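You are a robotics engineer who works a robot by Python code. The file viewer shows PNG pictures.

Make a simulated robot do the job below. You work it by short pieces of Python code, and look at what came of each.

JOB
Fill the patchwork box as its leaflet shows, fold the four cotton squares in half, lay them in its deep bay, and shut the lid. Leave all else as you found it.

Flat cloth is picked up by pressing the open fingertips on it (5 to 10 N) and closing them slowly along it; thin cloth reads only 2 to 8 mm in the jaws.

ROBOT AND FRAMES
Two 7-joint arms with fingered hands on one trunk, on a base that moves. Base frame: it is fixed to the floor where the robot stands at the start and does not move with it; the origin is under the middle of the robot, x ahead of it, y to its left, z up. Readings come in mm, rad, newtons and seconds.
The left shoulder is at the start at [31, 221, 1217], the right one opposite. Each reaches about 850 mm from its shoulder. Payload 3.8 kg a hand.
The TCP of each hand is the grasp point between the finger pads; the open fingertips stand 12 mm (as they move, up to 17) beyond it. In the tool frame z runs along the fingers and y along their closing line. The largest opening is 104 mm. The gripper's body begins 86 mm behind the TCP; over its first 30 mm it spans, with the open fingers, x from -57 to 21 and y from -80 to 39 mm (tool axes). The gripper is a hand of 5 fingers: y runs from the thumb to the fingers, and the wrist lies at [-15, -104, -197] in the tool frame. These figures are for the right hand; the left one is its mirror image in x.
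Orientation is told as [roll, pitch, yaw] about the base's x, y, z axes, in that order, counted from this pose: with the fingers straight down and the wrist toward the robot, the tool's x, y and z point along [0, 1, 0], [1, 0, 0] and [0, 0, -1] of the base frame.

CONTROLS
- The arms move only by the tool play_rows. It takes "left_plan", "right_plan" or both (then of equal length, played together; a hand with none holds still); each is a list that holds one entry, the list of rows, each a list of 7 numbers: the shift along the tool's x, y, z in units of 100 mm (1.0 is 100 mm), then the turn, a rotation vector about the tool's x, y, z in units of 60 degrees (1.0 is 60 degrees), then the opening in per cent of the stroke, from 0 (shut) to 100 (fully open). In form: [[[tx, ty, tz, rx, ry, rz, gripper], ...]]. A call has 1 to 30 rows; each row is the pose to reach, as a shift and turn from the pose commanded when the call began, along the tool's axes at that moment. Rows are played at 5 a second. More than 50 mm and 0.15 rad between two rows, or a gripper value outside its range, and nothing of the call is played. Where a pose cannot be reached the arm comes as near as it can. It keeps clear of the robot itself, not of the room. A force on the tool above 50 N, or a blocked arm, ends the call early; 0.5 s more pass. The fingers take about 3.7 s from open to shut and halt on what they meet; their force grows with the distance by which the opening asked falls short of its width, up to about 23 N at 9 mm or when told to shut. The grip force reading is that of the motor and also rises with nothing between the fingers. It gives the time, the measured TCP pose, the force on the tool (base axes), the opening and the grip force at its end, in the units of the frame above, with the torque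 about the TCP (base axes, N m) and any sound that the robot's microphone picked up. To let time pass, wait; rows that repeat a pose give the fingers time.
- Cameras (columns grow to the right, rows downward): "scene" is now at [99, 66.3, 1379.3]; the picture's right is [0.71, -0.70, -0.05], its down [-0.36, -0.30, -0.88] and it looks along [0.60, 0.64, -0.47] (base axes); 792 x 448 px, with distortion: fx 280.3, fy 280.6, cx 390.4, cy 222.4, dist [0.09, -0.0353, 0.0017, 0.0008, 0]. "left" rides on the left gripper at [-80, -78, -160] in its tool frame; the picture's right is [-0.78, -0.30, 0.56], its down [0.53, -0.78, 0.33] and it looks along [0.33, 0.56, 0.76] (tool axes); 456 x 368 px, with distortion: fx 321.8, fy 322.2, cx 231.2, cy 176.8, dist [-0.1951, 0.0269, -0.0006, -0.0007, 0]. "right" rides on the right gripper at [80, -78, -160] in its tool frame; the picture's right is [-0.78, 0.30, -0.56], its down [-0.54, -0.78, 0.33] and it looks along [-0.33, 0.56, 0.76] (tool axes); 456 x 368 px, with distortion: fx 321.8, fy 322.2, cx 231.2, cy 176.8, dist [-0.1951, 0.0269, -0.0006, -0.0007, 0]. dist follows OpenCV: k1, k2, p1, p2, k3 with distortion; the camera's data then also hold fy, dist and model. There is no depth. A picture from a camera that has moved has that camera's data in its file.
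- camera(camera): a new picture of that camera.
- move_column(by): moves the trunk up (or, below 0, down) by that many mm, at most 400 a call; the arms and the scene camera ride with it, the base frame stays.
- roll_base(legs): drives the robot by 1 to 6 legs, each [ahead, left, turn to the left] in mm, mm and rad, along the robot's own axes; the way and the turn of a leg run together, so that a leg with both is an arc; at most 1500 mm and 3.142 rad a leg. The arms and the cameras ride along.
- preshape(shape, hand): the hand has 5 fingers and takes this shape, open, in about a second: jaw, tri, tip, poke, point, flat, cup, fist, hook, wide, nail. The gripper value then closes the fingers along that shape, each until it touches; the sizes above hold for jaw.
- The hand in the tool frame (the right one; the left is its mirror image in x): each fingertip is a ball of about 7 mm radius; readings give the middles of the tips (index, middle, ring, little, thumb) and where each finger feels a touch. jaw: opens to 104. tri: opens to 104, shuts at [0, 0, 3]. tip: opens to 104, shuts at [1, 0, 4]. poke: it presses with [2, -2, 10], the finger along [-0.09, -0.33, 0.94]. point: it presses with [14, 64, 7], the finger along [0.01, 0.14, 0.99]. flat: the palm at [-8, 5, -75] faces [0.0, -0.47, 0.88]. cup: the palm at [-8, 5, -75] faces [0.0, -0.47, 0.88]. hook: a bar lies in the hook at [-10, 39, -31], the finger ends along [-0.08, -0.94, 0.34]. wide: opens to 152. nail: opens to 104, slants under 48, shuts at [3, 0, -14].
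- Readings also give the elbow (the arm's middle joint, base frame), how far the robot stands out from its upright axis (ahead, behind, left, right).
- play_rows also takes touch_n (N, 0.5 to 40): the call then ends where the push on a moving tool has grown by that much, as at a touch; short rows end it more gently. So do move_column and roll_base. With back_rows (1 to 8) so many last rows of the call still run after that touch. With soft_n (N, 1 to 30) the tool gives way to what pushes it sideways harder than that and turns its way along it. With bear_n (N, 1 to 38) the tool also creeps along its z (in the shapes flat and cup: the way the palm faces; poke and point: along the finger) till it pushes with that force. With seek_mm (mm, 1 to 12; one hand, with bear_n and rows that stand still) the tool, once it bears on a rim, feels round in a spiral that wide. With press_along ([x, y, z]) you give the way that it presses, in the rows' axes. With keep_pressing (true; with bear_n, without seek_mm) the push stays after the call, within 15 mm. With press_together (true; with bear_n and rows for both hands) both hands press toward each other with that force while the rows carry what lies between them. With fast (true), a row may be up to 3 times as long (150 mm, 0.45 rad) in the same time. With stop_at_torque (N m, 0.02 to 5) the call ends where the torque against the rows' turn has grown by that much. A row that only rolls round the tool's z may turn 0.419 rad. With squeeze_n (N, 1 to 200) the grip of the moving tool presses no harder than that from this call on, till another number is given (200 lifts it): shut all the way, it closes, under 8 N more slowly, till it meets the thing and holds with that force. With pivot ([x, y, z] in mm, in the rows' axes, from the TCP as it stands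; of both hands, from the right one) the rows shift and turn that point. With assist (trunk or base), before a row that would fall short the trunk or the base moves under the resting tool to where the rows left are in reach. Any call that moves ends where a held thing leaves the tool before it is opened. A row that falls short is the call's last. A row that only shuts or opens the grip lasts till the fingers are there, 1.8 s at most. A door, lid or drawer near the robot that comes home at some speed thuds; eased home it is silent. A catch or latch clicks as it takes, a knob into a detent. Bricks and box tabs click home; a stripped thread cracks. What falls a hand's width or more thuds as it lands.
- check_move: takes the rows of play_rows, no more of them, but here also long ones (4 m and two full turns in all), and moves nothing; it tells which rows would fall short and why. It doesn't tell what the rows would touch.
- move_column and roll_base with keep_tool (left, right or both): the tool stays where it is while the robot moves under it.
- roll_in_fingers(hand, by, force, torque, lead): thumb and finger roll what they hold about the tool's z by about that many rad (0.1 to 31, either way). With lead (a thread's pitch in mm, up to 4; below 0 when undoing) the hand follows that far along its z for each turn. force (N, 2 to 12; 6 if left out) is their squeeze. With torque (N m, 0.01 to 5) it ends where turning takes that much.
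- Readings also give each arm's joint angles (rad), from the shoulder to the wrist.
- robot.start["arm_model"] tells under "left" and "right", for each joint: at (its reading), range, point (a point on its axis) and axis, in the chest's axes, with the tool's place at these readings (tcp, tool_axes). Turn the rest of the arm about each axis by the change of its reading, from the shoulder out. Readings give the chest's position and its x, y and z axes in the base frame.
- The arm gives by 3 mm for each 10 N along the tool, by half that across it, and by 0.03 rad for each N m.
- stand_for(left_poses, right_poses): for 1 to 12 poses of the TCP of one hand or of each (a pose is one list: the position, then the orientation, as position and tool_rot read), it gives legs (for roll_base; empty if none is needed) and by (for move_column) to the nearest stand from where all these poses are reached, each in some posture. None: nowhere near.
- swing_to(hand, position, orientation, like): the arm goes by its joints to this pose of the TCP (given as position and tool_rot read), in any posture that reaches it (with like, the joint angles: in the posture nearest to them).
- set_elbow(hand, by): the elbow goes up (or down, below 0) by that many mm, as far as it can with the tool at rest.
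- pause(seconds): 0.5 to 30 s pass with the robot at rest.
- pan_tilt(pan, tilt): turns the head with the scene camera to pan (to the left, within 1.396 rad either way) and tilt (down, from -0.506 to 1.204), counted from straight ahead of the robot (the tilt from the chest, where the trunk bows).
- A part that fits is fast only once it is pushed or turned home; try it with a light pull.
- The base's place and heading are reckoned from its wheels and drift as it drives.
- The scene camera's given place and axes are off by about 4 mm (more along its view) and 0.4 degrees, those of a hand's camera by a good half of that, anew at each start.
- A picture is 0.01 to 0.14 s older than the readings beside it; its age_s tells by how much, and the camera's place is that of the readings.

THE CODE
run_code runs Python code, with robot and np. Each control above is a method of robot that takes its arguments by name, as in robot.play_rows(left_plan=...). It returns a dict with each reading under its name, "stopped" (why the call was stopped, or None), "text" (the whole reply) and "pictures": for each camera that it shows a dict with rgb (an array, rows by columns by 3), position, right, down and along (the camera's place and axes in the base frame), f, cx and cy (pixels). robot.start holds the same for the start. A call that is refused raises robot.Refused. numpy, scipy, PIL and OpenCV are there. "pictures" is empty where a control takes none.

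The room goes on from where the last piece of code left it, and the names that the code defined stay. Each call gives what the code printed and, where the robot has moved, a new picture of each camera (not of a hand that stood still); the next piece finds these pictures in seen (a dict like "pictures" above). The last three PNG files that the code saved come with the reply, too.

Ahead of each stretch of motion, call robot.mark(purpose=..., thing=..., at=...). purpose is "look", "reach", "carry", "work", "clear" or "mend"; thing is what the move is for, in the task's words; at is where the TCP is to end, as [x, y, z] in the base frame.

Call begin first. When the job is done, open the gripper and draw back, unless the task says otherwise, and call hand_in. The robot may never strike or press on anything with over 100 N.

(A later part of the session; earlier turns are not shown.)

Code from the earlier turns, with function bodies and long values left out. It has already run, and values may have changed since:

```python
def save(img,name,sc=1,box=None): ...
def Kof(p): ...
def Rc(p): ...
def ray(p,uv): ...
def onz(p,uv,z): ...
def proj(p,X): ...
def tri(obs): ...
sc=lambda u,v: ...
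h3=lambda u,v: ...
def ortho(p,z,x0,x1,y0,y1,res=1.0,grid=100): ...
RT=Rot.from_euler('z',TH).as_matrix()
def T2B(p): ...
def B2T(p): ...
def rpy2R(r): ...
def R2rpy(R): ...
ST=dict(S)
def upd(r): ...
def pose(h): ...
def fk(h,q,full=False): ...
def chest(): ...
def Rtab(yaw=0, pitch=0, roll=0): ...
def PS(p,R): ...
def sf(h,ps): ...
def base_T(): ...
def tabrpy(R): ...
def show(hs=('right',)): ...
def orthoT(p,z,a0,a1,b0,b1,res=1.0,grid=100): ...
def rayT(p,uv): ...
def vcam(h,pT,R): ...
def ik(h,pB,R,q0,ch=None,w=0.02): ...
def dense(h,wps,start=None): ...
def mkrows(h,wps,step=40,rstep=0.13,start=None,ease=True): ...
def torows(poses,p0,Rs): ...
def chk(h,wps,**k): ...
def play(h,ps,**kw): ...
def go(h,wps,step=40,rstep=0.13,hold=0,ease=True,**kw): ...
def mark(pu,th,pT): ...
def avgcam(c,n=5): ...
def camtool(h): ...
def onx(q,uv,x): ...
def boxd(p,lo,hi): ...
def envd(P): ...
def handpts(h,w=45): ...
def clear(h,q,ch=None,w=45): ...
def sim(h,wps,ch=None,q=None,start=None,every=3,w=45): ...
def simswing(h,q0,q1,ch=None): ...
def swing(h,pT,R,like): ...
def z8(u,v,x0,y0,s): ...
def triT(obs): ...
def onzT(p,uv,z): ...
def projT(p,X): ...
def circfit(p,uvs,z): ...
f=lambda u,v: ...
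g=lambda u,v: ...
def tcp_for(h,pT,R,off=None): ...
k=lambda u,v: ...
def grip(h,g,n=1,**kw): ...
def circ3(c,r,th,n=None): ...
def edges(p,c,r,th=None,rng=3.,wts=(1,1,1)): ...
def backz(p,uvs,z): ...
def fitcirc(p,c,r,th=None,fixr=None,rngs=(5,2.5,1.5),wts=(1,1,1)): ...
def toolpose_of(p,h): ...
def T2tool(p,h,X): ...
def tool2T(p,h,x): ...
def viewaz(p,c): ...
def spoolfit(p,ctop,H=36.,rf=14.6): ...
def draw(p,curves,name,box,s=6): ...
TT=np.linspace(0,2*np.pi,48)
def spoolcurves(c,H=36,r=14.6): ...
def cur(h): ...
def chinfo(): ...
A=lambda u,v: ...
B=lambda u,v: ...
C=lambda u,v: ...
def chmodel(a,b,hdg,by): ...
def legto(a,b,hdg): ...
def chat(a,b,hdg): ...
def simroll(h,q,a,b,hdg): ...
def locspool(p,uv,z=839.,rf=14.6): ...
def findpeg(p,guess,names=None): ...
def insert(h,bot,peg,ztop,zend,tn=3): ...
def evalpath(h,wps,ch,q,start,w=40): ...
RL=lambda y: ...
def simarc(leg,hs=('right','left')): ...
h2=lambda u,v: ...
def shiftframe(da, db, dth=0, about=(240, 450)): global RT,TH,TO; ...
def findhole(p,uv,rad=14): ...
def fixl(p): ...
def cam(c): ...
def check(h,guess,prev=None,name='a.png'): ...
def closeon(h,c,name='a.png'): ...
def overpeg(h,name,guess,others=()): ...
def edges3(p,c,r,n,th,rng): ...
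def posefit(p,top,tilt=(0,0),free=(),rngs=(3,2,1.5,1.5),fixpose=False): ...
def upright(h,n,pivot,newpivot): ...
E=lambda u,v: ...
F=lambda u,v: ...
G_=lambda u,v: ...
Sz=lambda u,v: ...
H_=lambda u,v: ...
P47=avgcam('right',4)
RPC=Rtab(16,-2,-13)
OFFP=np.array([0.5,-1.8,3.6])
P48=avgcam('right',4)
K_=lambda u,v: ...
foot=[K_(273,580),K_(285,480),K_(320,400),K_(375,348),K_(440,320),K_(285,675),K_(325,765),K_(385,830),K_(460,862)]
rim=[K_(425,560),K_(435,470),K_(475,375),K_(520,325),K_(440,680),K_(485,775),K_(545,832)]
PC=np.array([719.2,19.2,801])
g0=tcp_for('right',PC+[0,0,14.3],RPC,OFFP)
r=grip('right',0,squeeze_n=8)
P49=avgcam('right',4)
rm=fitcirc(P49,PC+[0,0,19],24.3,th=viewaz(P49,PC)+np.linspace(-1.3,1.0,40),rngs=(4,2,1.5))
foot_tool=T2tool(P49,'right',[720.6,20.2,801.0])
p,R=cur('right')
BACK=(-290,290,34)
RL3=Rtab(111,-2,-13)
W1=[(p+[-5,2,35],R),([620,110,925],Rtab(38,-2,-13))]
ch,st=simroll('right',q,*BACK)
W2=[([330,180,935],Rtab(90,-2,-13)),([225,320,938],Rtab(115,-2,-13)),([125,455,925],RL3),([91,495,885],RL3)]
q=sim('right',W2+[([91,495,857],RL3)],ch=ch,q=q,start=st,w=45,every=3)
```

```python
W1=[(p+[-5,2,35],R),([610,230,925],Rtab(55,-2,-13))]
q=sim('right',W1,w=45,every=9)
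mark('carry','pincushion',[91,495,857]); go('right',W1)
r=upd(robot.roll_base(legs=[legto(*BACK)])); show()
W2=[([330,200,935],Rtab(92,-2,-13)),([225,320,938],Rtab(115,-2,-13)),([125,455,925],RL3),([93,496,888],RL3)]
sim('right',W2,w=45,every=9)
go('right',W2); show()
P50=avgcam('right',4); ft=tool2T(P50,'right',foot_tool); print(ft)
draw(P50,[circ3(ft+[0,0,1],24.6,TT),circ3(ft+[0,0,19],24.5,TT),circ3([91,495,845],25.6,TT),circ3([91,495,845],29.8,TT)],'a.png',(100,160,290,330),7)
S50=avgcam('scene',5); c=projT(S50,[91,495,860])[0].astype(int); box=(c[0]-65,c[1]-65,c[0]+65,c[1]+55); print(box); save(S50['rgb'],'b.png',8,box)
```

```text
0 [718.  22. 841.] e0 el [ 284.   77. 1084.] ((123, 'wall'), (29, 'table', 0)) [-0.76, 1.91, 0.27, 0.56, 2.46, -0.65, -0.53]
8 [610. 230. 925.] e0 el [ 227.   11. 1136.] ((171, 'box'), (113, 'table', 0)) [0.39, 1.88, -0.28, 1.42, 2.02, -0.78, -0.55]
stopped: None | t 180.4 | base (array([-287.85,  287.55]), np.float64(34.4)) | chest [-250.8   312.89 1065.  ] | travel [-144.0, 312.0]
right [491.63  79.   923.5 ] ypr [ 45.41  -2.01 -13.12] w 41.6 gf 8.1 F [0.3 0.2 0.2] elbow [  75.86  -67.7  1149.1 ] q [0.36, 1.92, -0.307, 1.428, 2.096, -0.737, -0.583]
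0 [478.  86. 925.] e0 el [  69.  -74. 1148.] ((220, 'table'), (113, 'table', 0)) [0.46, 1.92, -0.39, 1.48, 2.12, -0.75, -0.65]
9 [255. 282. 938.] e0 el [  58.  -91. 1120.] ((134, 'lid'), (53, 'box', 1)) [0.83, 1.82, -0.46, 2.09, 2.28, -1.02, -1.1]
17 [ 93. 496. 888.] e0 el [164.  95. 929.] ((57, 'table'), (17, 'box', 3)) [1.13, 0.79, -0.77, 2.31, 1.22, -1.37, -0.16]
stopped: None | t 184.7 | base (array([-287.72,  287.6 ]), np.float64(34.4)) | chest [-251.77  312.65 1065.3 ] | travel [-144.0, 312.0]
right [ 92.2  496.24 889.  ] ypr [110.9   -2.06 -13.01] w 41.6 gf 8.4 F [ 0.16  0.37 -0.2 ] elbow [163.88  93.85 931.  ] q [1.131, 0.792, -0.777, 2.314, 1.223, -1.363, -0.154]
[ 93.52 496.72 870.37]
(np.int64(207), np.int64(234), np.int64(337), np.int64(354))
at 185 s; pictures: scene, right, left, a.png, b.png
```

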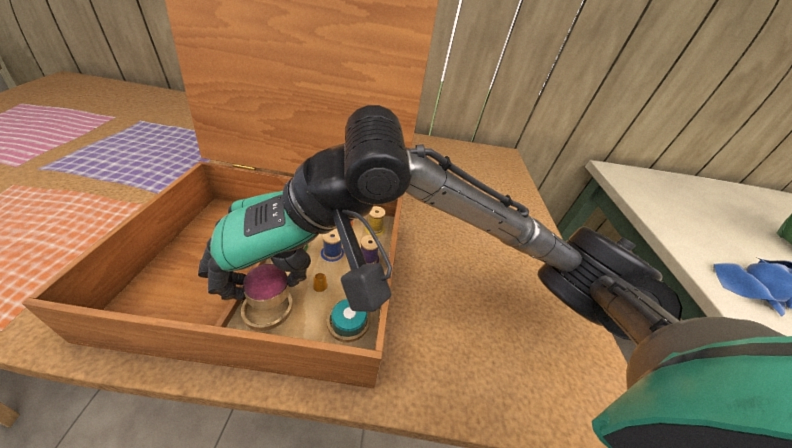

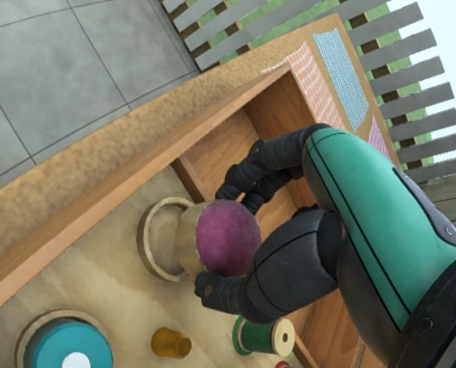

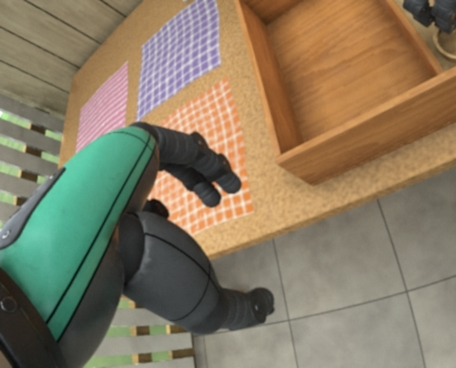

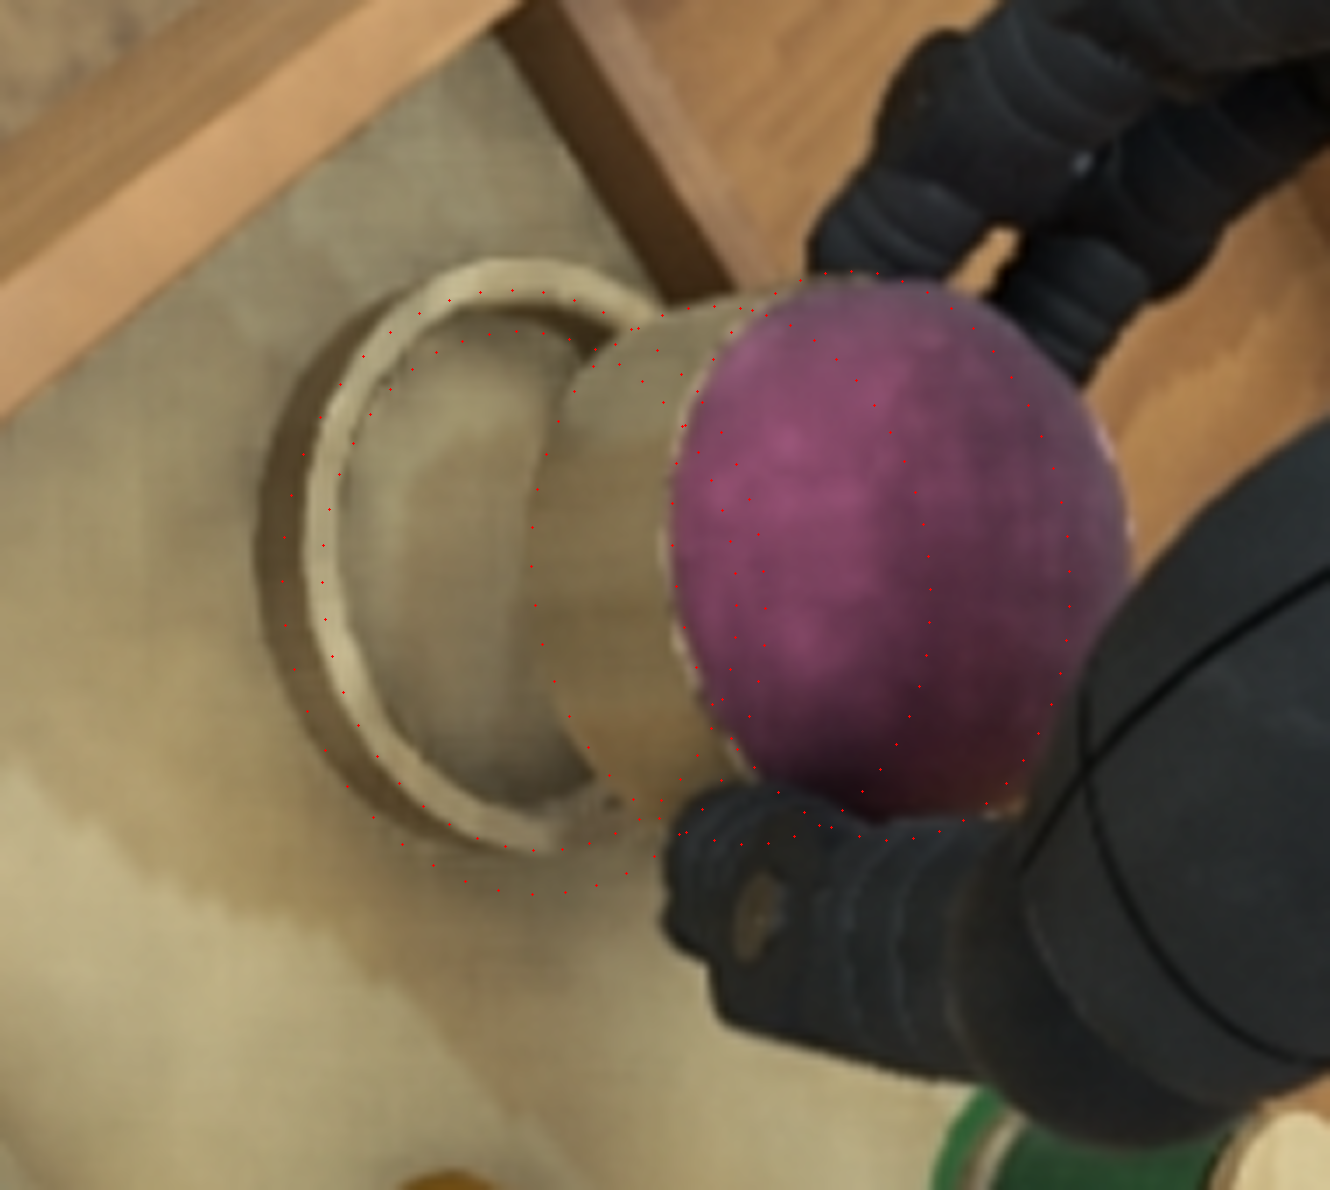

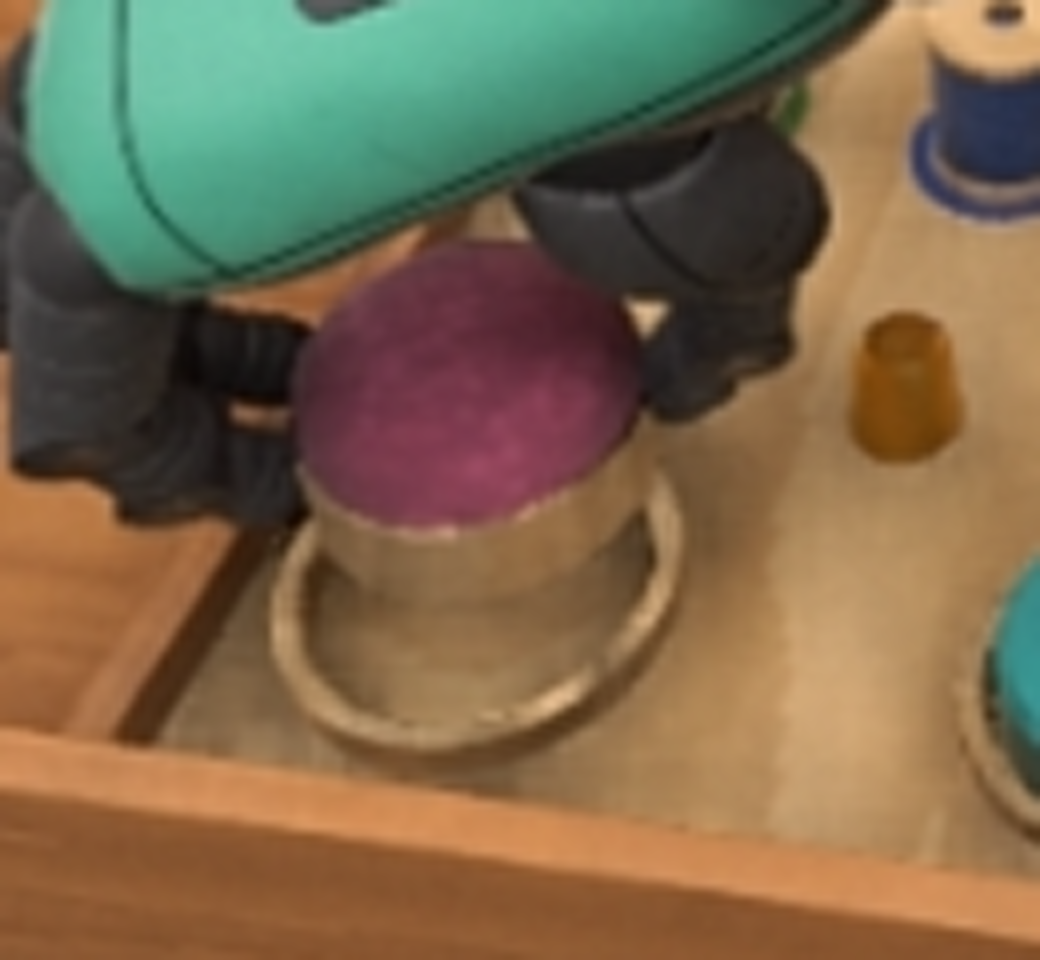

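```python
L_=lambda u,v:z8(u,v,100,160,7)
c=np.array([90,499.,845]); az=viewaz(P50,c)
for z in (843,845,847):
    print(z,'in',circfit(P50,[L_(338,545),L_(355,440),L_(420,340),L_(510,305),L_(580,322),L_(360,665),L_(420,765),L_(515,810)],z),
     'out',circfit(P50,[L_(304,545),L_(325,420),L_(400,305),L_(520,258),L_(610,278),L_(330,680),L_(420,808),L_(535,852)],z),'foot',circfit(P50,[L_(253,545),L_(272,440),L_(335,335),L_(275,675),L_(350,790),L_(440,845)],z-7))
az=viewaz(P50,ft)
print('base foot',fitcirc(P50,ft+[0,0,1],24.6,th=az+np.linspace(-1.3,1.0,40),rngs=(2,1.5)),'rim',fitcirc(P50,ft+[0,0,19],24.5,th=az+np.linspace(-1.3,1.0,40),rngs=(2,1.5)))
M_=lambda u,v:z8(u,v,207,234,8)
print('scene ring',circfit(S50,[M_(272,625),M_(300,710),M_(420,750),M_(560,712),M_(650,630),M_(683,520),M_(295,550)],845),'scene rim',circfit(S50,[M_(295,410),M_(325,495),M_(420,535),M_(530,512),M_(610,450),M_(643,370)],889.4),
 'foot',circfit(S50,[M_(330,560),M_(390,598),M_(450,607),M_(540,585),M_(620,530)],871.4))
```

```text
843 in (array([ 90.24, 498.95]), np.float64(25.43759331564266)) out (array([ 90.6 , 500.29]), np.float64(30.101007754432263)) foot (array([ 89.77, 498.83]), np.float64(29.63601688622613))
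845 in (array([ 89.4 , 497.62]), np.float64(25.15698004134313)) out (array([ 89.76, 498.94]), np.float64(29.768950305400416)) foot (array([ 88.97, 497.55]), np.float64(29.321242410533742))
847 in (array([ 88.57, 496.29]), np.float64(24.876366767041446)) out (array([ 88.93, 497.59]), np.float64(29.436892856373756)) foot (array([ 88.17, 496.27]), np.float64(29.006467934847137))
base foot (array([ 93.07, 495.74, 871.37]), np.float64(24.54909963899841), 0.12345118758859641, 34) rim (array([ 92.75, 495.35, 889.37]), np.float64(23.12145011170942), 0.1038274688350711, 34)
scene ring (array([ 91.25, 503.99]), np.float64(30.479695646417444)) scene rim (array([ 94.64, 500.02]), np.float64(24.107159074404027)) foot (array([ 94.94, 500.26]), np.float64(25.100552780209387))
at 185 s; pictures: none, as the robot has not moved
```

```python
r=insert('right',ft,ft[:2]+[-3.4,3.2],845,838.5,tn=2.5); show(); print(r.get('right_touch'))
P51=avgcam('right',3); print(tool2T(P51,'right',foot_tool))
save(P51['rgb'],'a.png',7,(100,160,290,330)); save(avgcam('scene',4)['rgb'],'b.png',8,(207,244,337,354))
```

```text
STOPPED stopped in row 7 (right hand): the force on the tool changed by as much as was asked; the commanded pose now lies on the row's line, as far along as the tool got
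stopped: stopped in row 7 (right hand): the force on the tool changed by as much as was asked; the commanded pose now lies on the row's line, as far along as the tool got | t 186.8 | base (array([-287.72,  287.6 ]), np.float64(34.4)) | chest [-251.7   312.83 1065.3 ] | travel [-144.0, 312.0]
right [ 88.99 499.67 860.7 ] ypr [110.9   -2.18 -13.01] w 41.9 gf 8.4 F [0.33 0.51 0.  ] elbow [157.07  88.05 920.  ] q [1.07, 0.801, -0.817, 2.316, 1.152, -1.307, -0.168]
[[7.6, 21.5, 3.6], [-6.3, 22.5, 4.3], None, None, [0.8, -24.7, 2.5]]
[ 90.74 500.2  841.95]
at 187 s; pictures: scene, right, a.png, b.png
```

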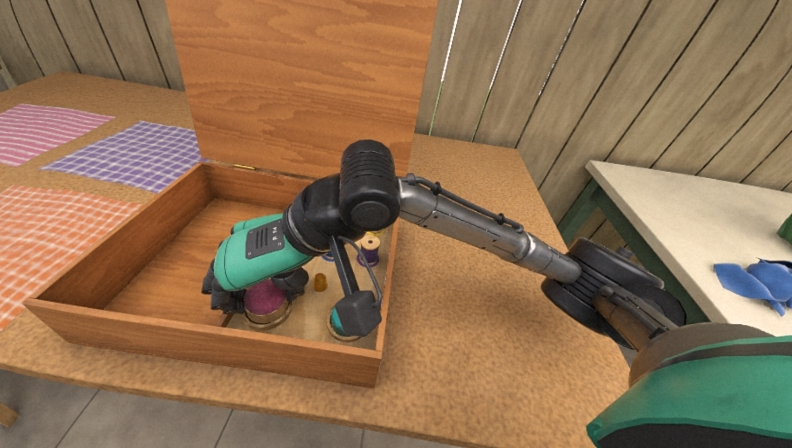

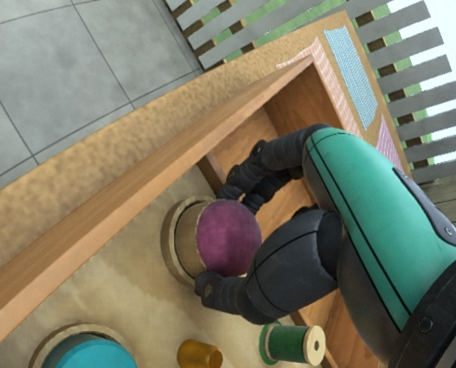

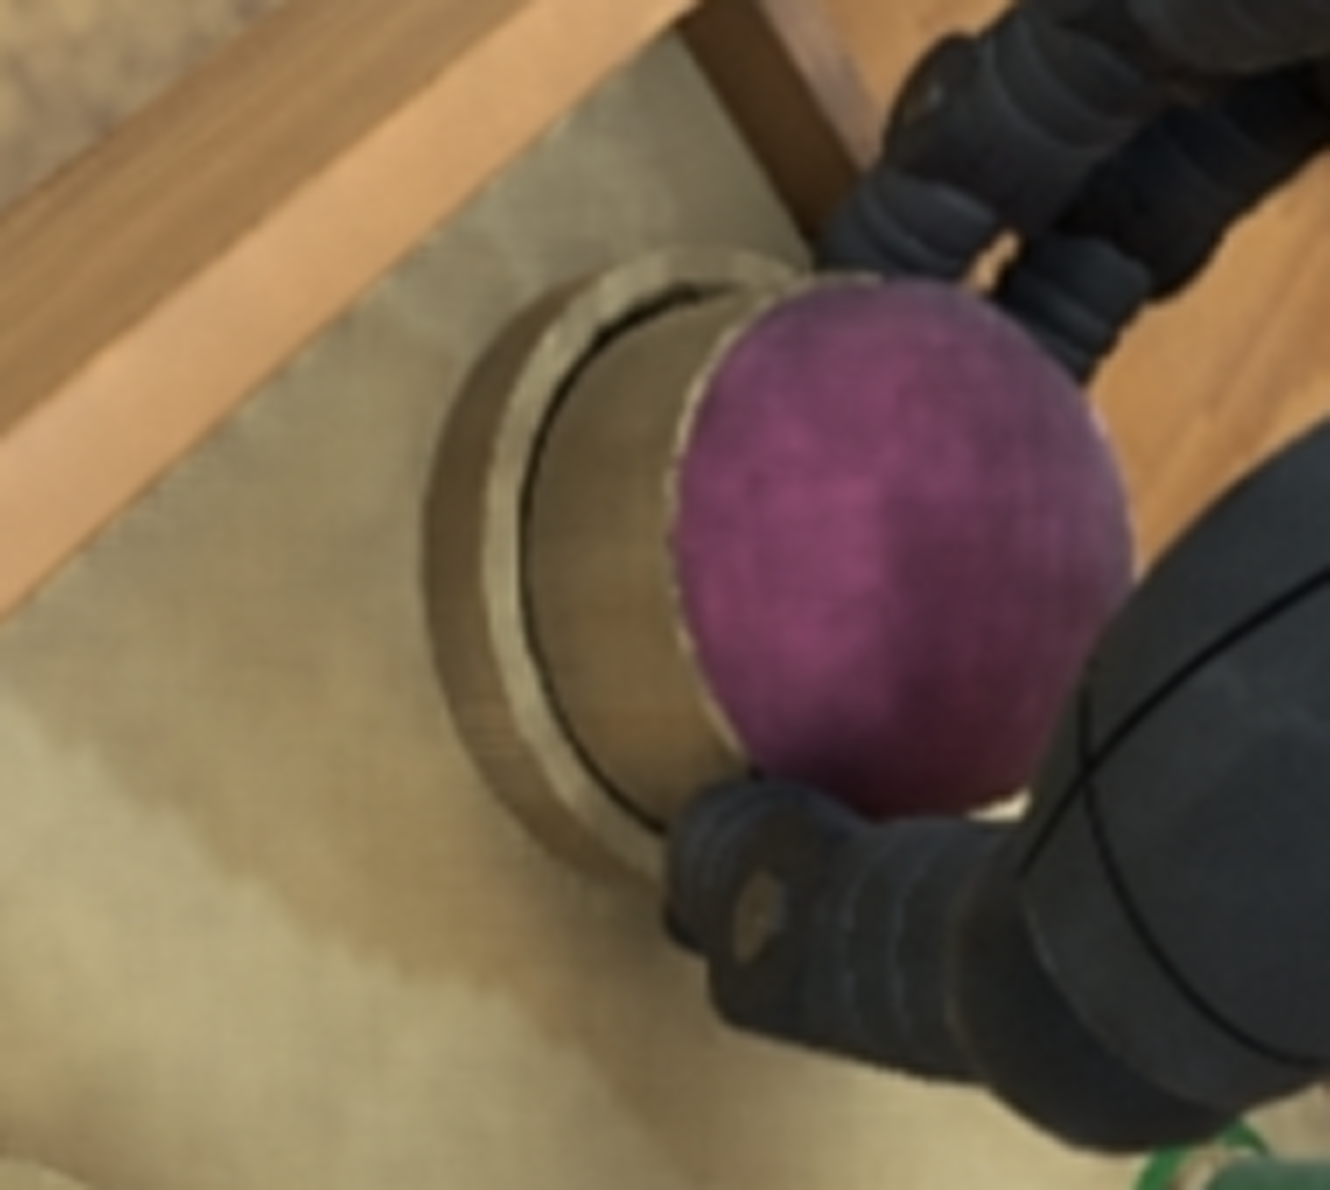

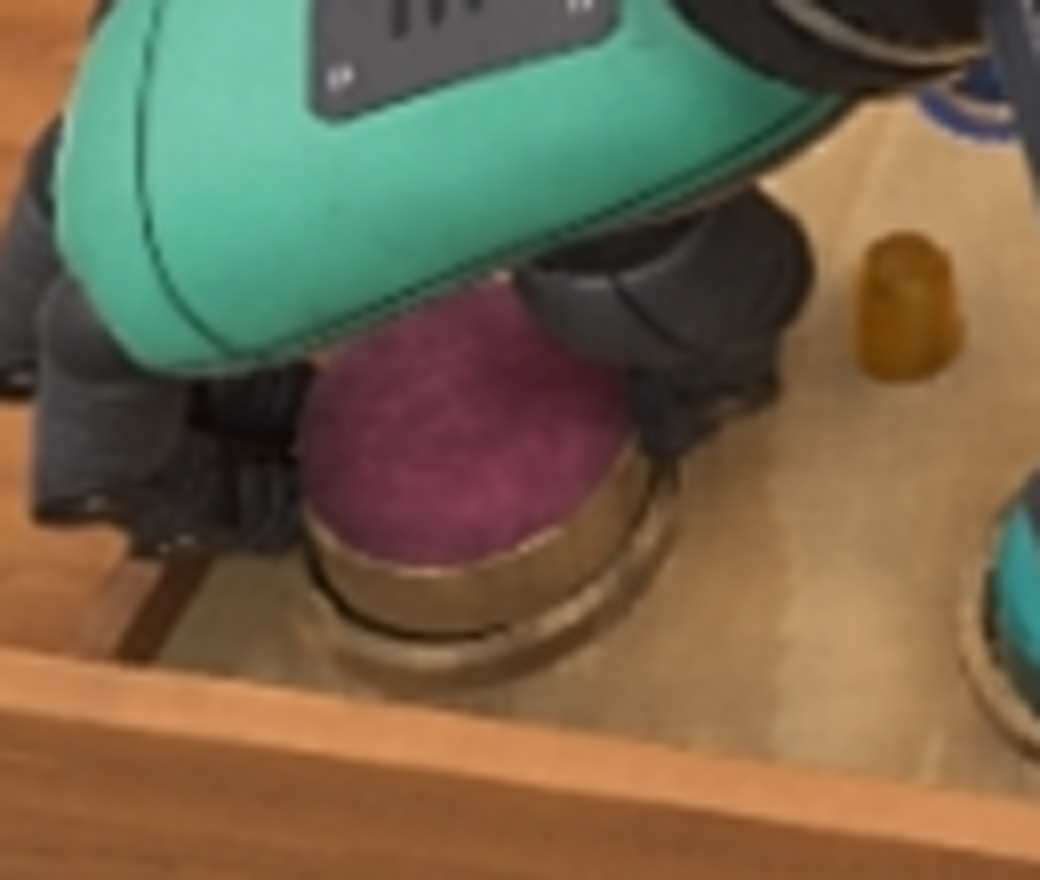

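```python
p,R=cur('right'); t=p+[-0.7,-1.0,0]
r=play('right',[(T2B(t-[0,0,dz]),R,0) for dz in (0,1.5,3,4.5)],touch_n=3); show(); print(r.get('right_touch'))
P51=avgcam('right',3); print(tool2T(P51,'right',foot_tool))
save(P51['rgb'],'a.png',7,(100,160,290,330)); save(avgcam('scene',4)['rgb'],'b.png',8,(207,244,337,354))
```

```text
STOPPED stopped in row 3 (right hand): the force on the tool changed by as much as was asked; the commanded pose now lies on the row's line, as far along as the tool got
stopped: stopped in row 3 (right hand): the force on the tool changed by as much as was asked; the commanded pose now lies on the row's line, as far along as the tool got | t 188.0 | base (array([-287.72,  287.6 ]), np.float64(34.4)) | chest [-251.75  312.96 1065.2 ] | travel [-144.0, 312.0]
right [ 88.73 498.8  860.3 ] ypr [110.9   -2.18 -13.01] w 42.3 gf 8.0 F [0.27 1.41 1.2 ] elbow [156.77  87.09 919.9 ] q [1.066, 0.805, -0.815, 2.321, 1.15, -1.306, -0.168]
[[7.4, 21.2, 4.3], [-5.6, 22.1, 4.0], None, None, [-0.3, -23.8, 2.5]]
[ 90.16 499.53 841.42]
at 188 s; pictures: scene, a.png, b.png
```

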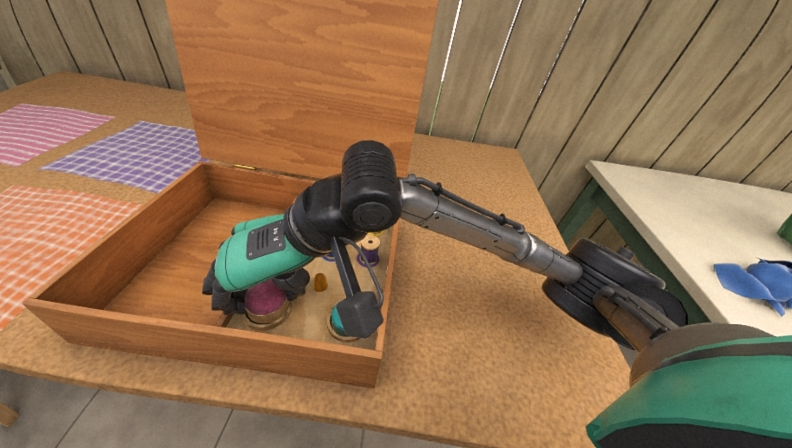

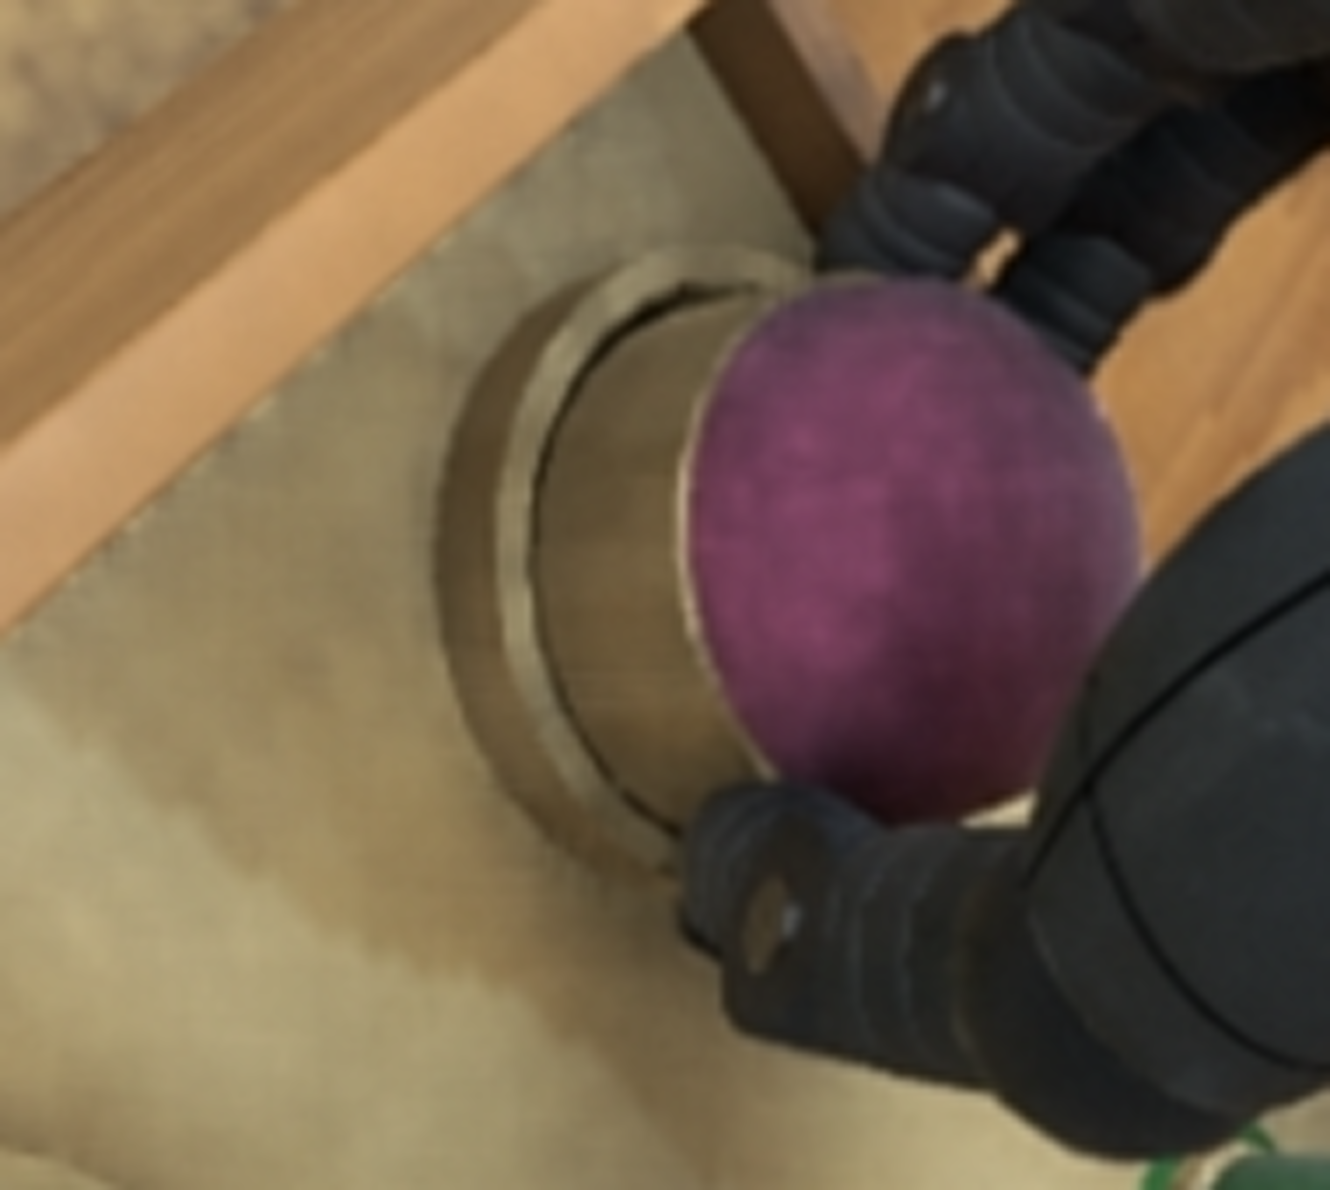

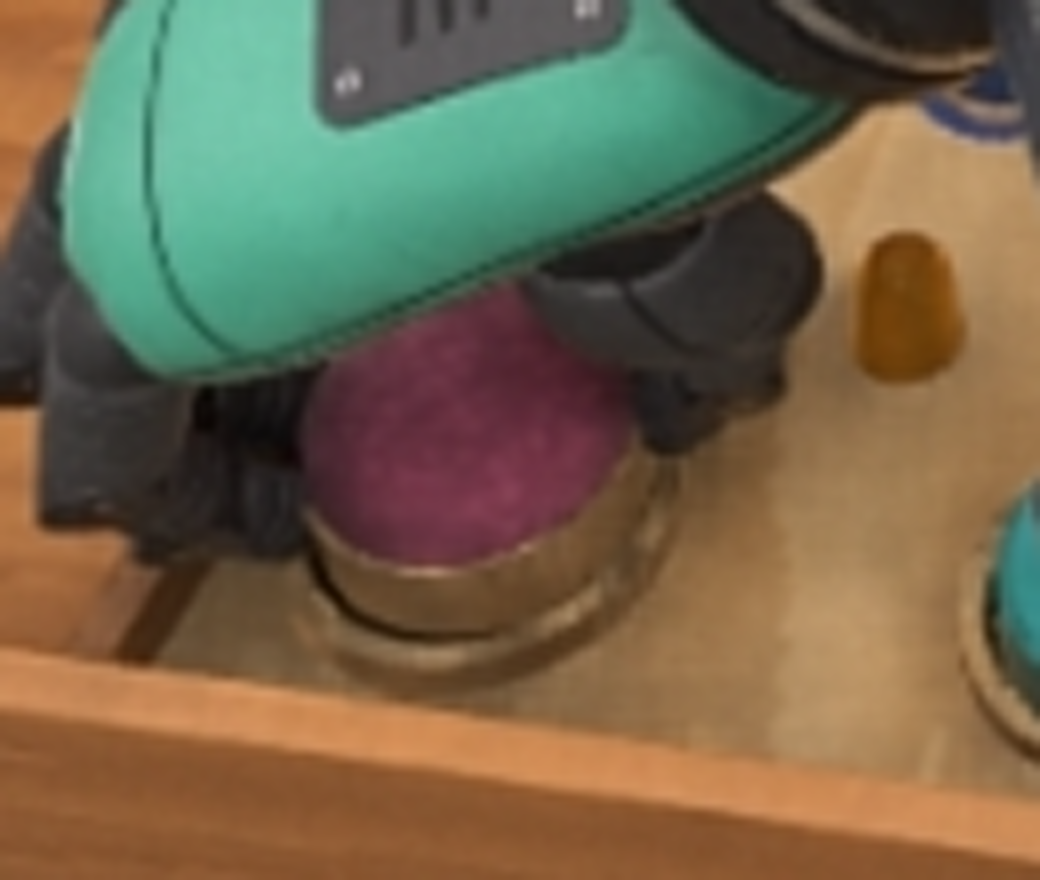

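```python
show(['right','left'])
pr=avgcam('right',4); ps=avgcam('scene',4)
save(pr['rgb'] if isinstance(pr,dict) else pr,'r.png',2)
save(ps['rgb'] if isinstance(ps,dict) else ps,'s.png',2)
print(foot_tool)
```

```text
stopped: stopped in row 3 (right hand): the force on the tool changed by as much as was asked; the commanded pose now lies on the row's line, as far along as the tool got | t 188.0 | base (array([-287.72,  287.6 ]), np.float64(34.4)) | chest [-251.75  312.96 1065.2 ] | travel [-144.0, 312.0]
right [ 88.73 498.8  860.3 ] ypr [110.9   -2.18 -13.01] w 42.3 gf 8.0 F [0.27 1.41 1.2 ] elbow [156.77  87.09 919.9 ] q [1.066, 0.805, -0.815, 2.321, 1.15, -1.306, -0.168]
left [-66.06 704.86 984.4 ] ypr [12.07  0.11  4.98] w 61.5 gf 0.1 F [-0.08 -0.18  0.2 ] elbow [-469.73  778.87 1099.  ] q [-0.243, 1.689, 0.977, 2.435, 1.58, -1.3, 0.59]
[ 3.51 -0.97 18.32]
at 188 s; pictures: r.png, s.png
```

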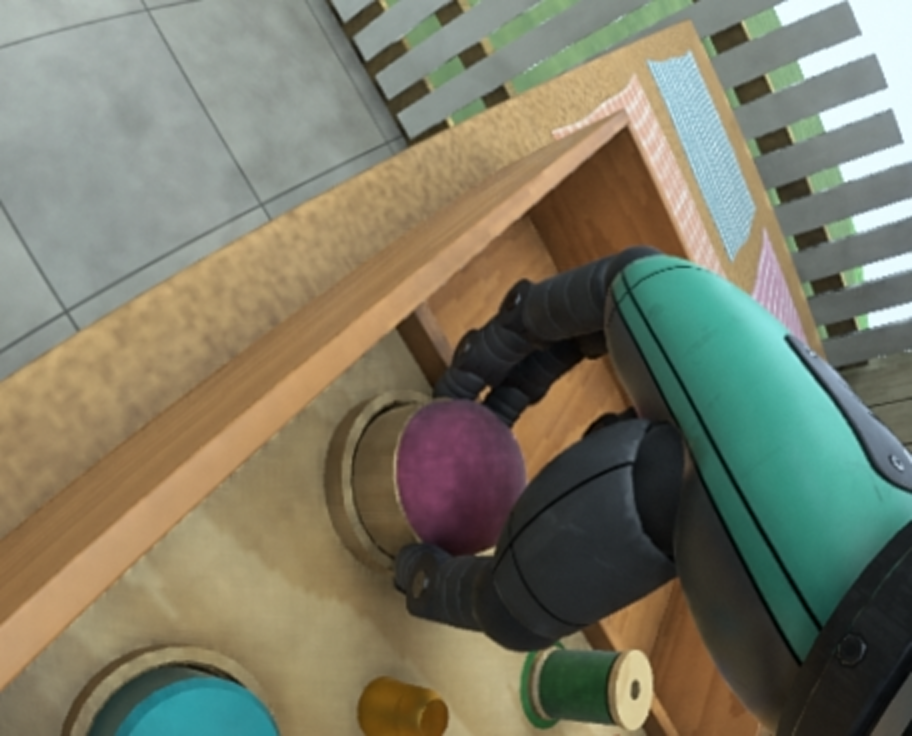

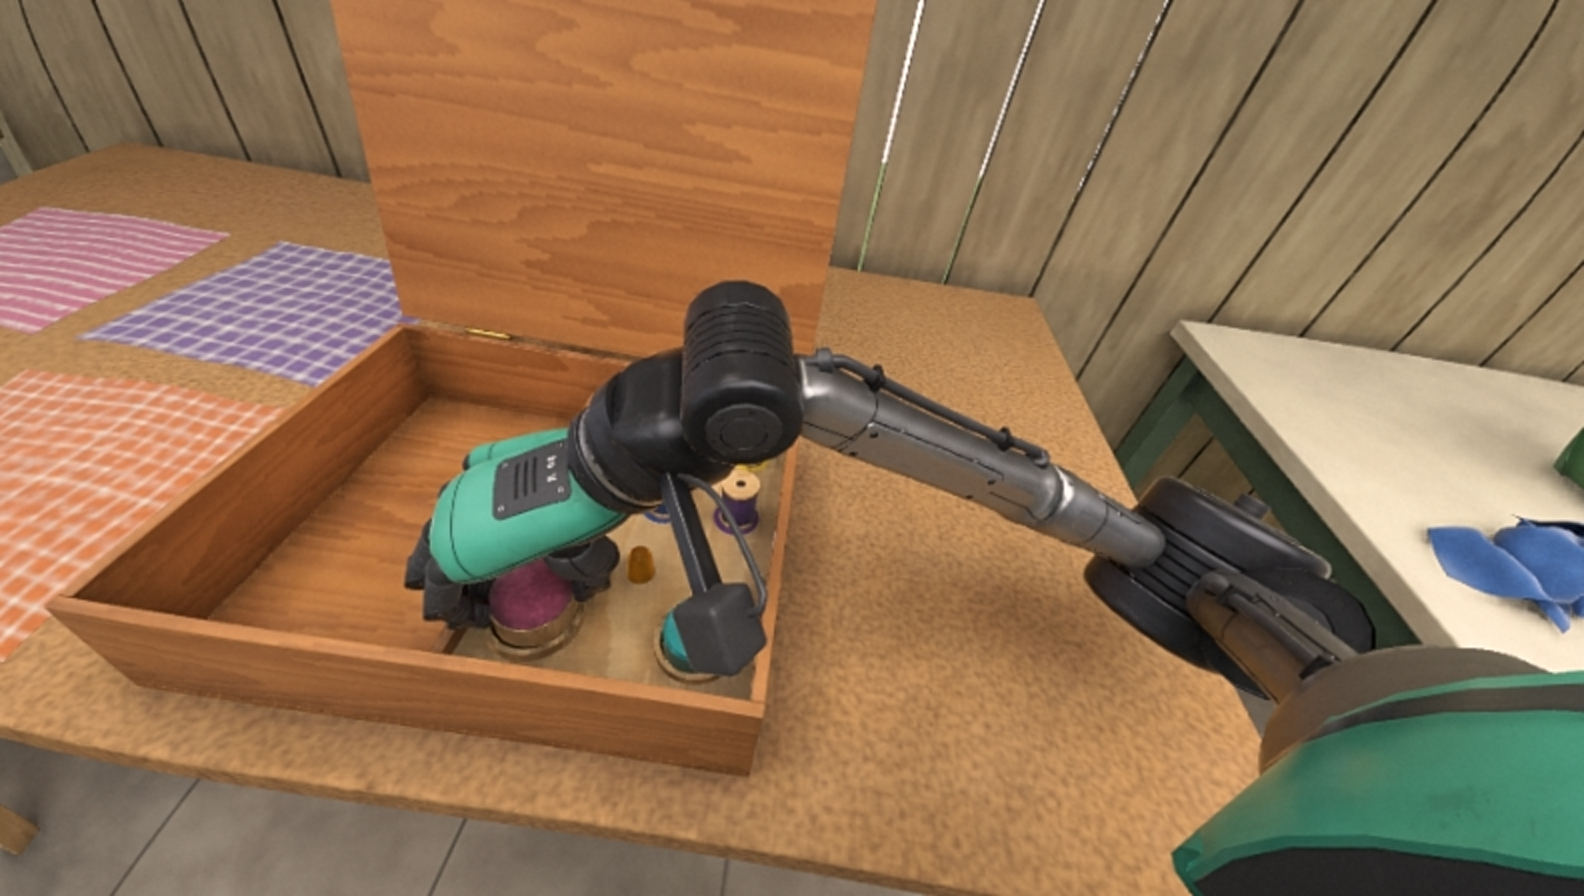

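```python
save(pr['rgb'],'r.png',7,(150,180,280,300))
save(ps['rgb'],'s.png',10,(225,265,315,340))
pl=avgcam('left',4); save(pl['rgb'],'l.png',2)
```

```text
at 188 s; pictures: r.png, s.png, l.png
```

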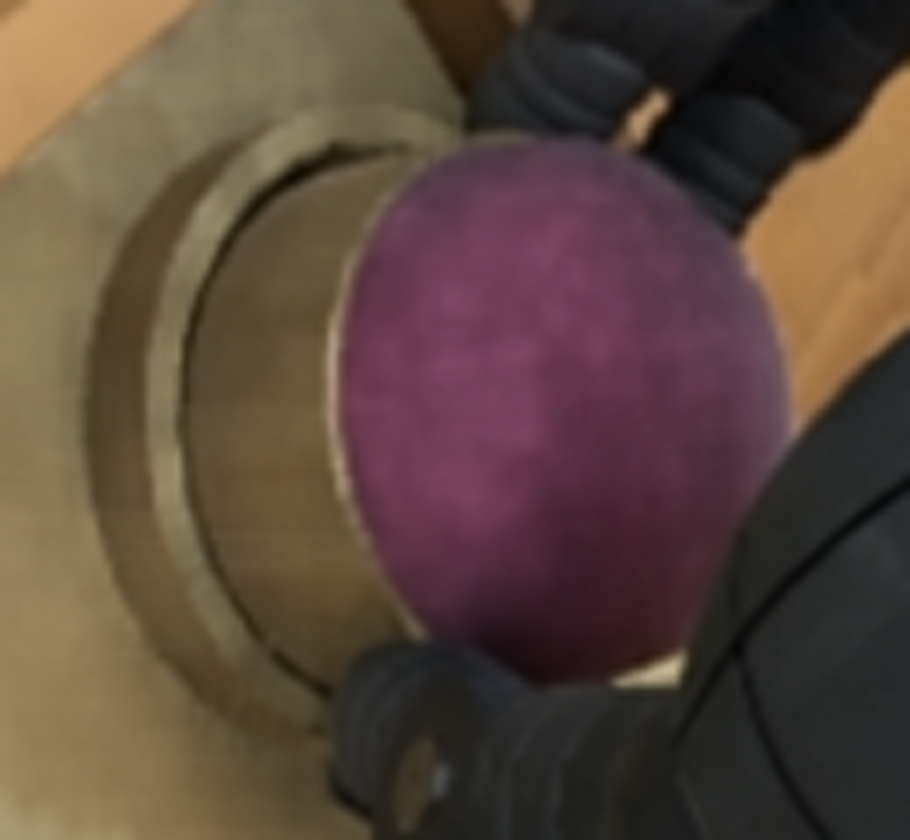

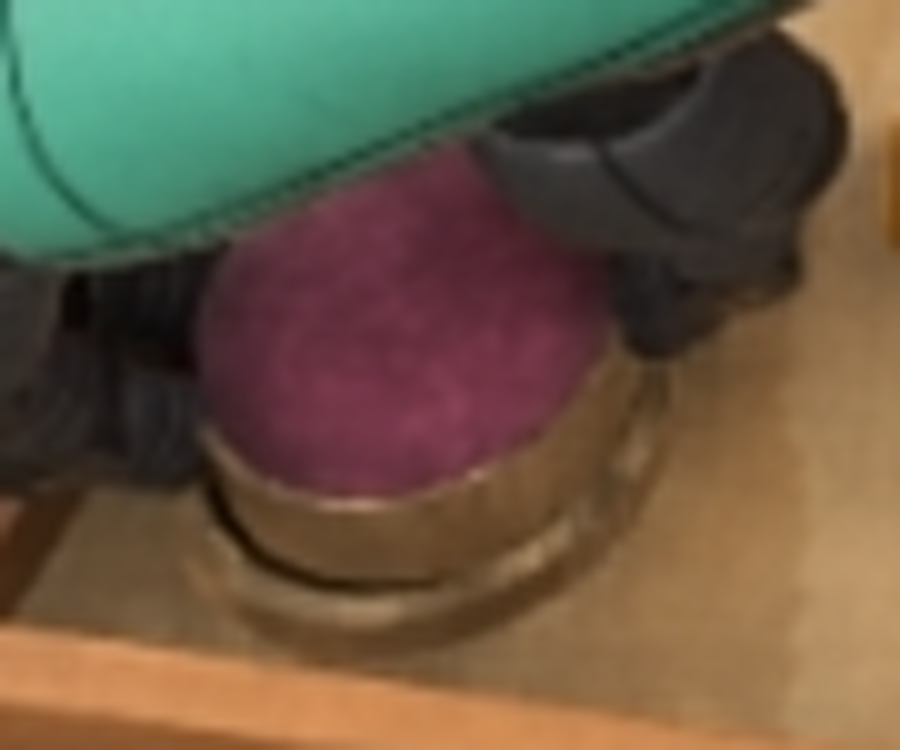

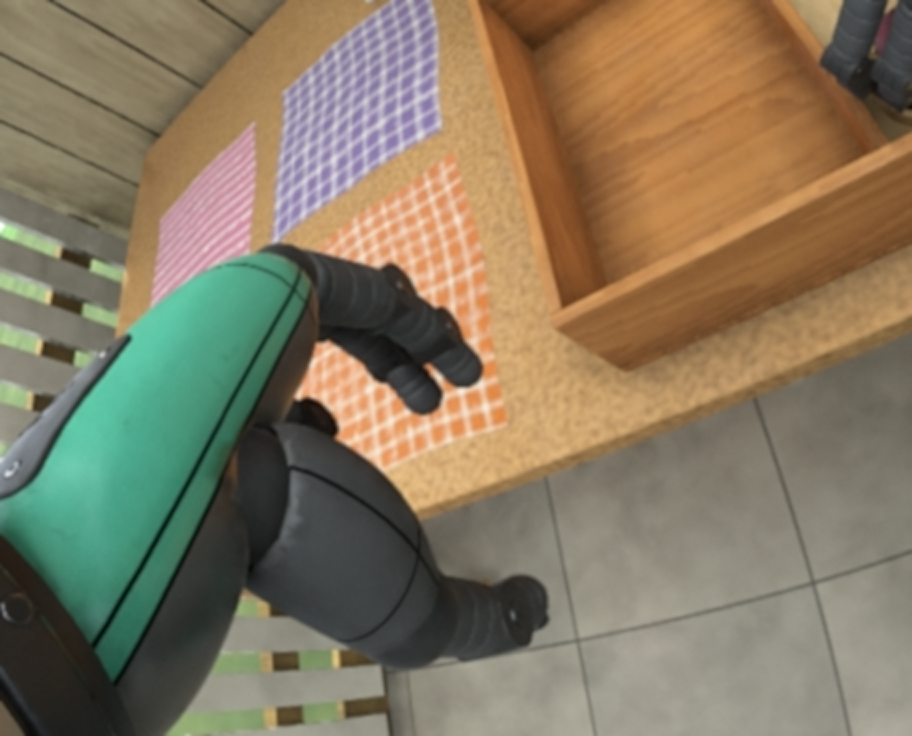

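```python
p,R=cur('right')
for t in ST['right_fingertips']: print(np.round(p+RT.T@R@np.array(t),1) if False else None, end=' ')
print()
```

```text
None None None None None 
at 188 s; pictures: none, as the robot has not moved
```

```python
pB,R=pose('right')
for t in ST['right_fingertips']: print(np.round(B2T(pB+R@np.array(t)),1))
print('foot',B2T(pB+R@foot_tool))
```

```text
[ 71.8 521.5 856.2]
[ 88.2 528.7 859.9]
[ 99.9 495.4 930.3]
[110.8 497.8 936.6]
[101.2 471.4 857.1]
foot [ 89.48 498.8  841.64]
at 188 s; pictures: none, as the robot has not moved
```

```python
p,R=cur('right')
mark('clear','pincushion',p)
grip('right',55,1)
show(['right'])
pr2=avgcam('right',4); ps2=avgcam('scene',4)
save(pr2['rgb'],'r.png',7,(150,180,280,300))
save(ps2['rgb'],'s.png',10,(225,265,315,340))
```

```text
stopped: None | t 189.5 | base (array([-287.72,  287.6 ]), np.float64(34.4)) | chest [-251.7   312.83 1065.3 ] | travel [-144.0, 312.0]
right [ 88.78 498.67 860.2 ] ypr [110.9   -2.18 -13.01] w 56.3 gf 0.0 F [-0.16  0.39  0.4 ] elbow [156.77  87.09 919.9 ] q [1.066, 0.805, -0.817, 2.32, 1.15, -1.306, -0.168]
at 190 s; pictures: scene, right, r.png, s.png
```

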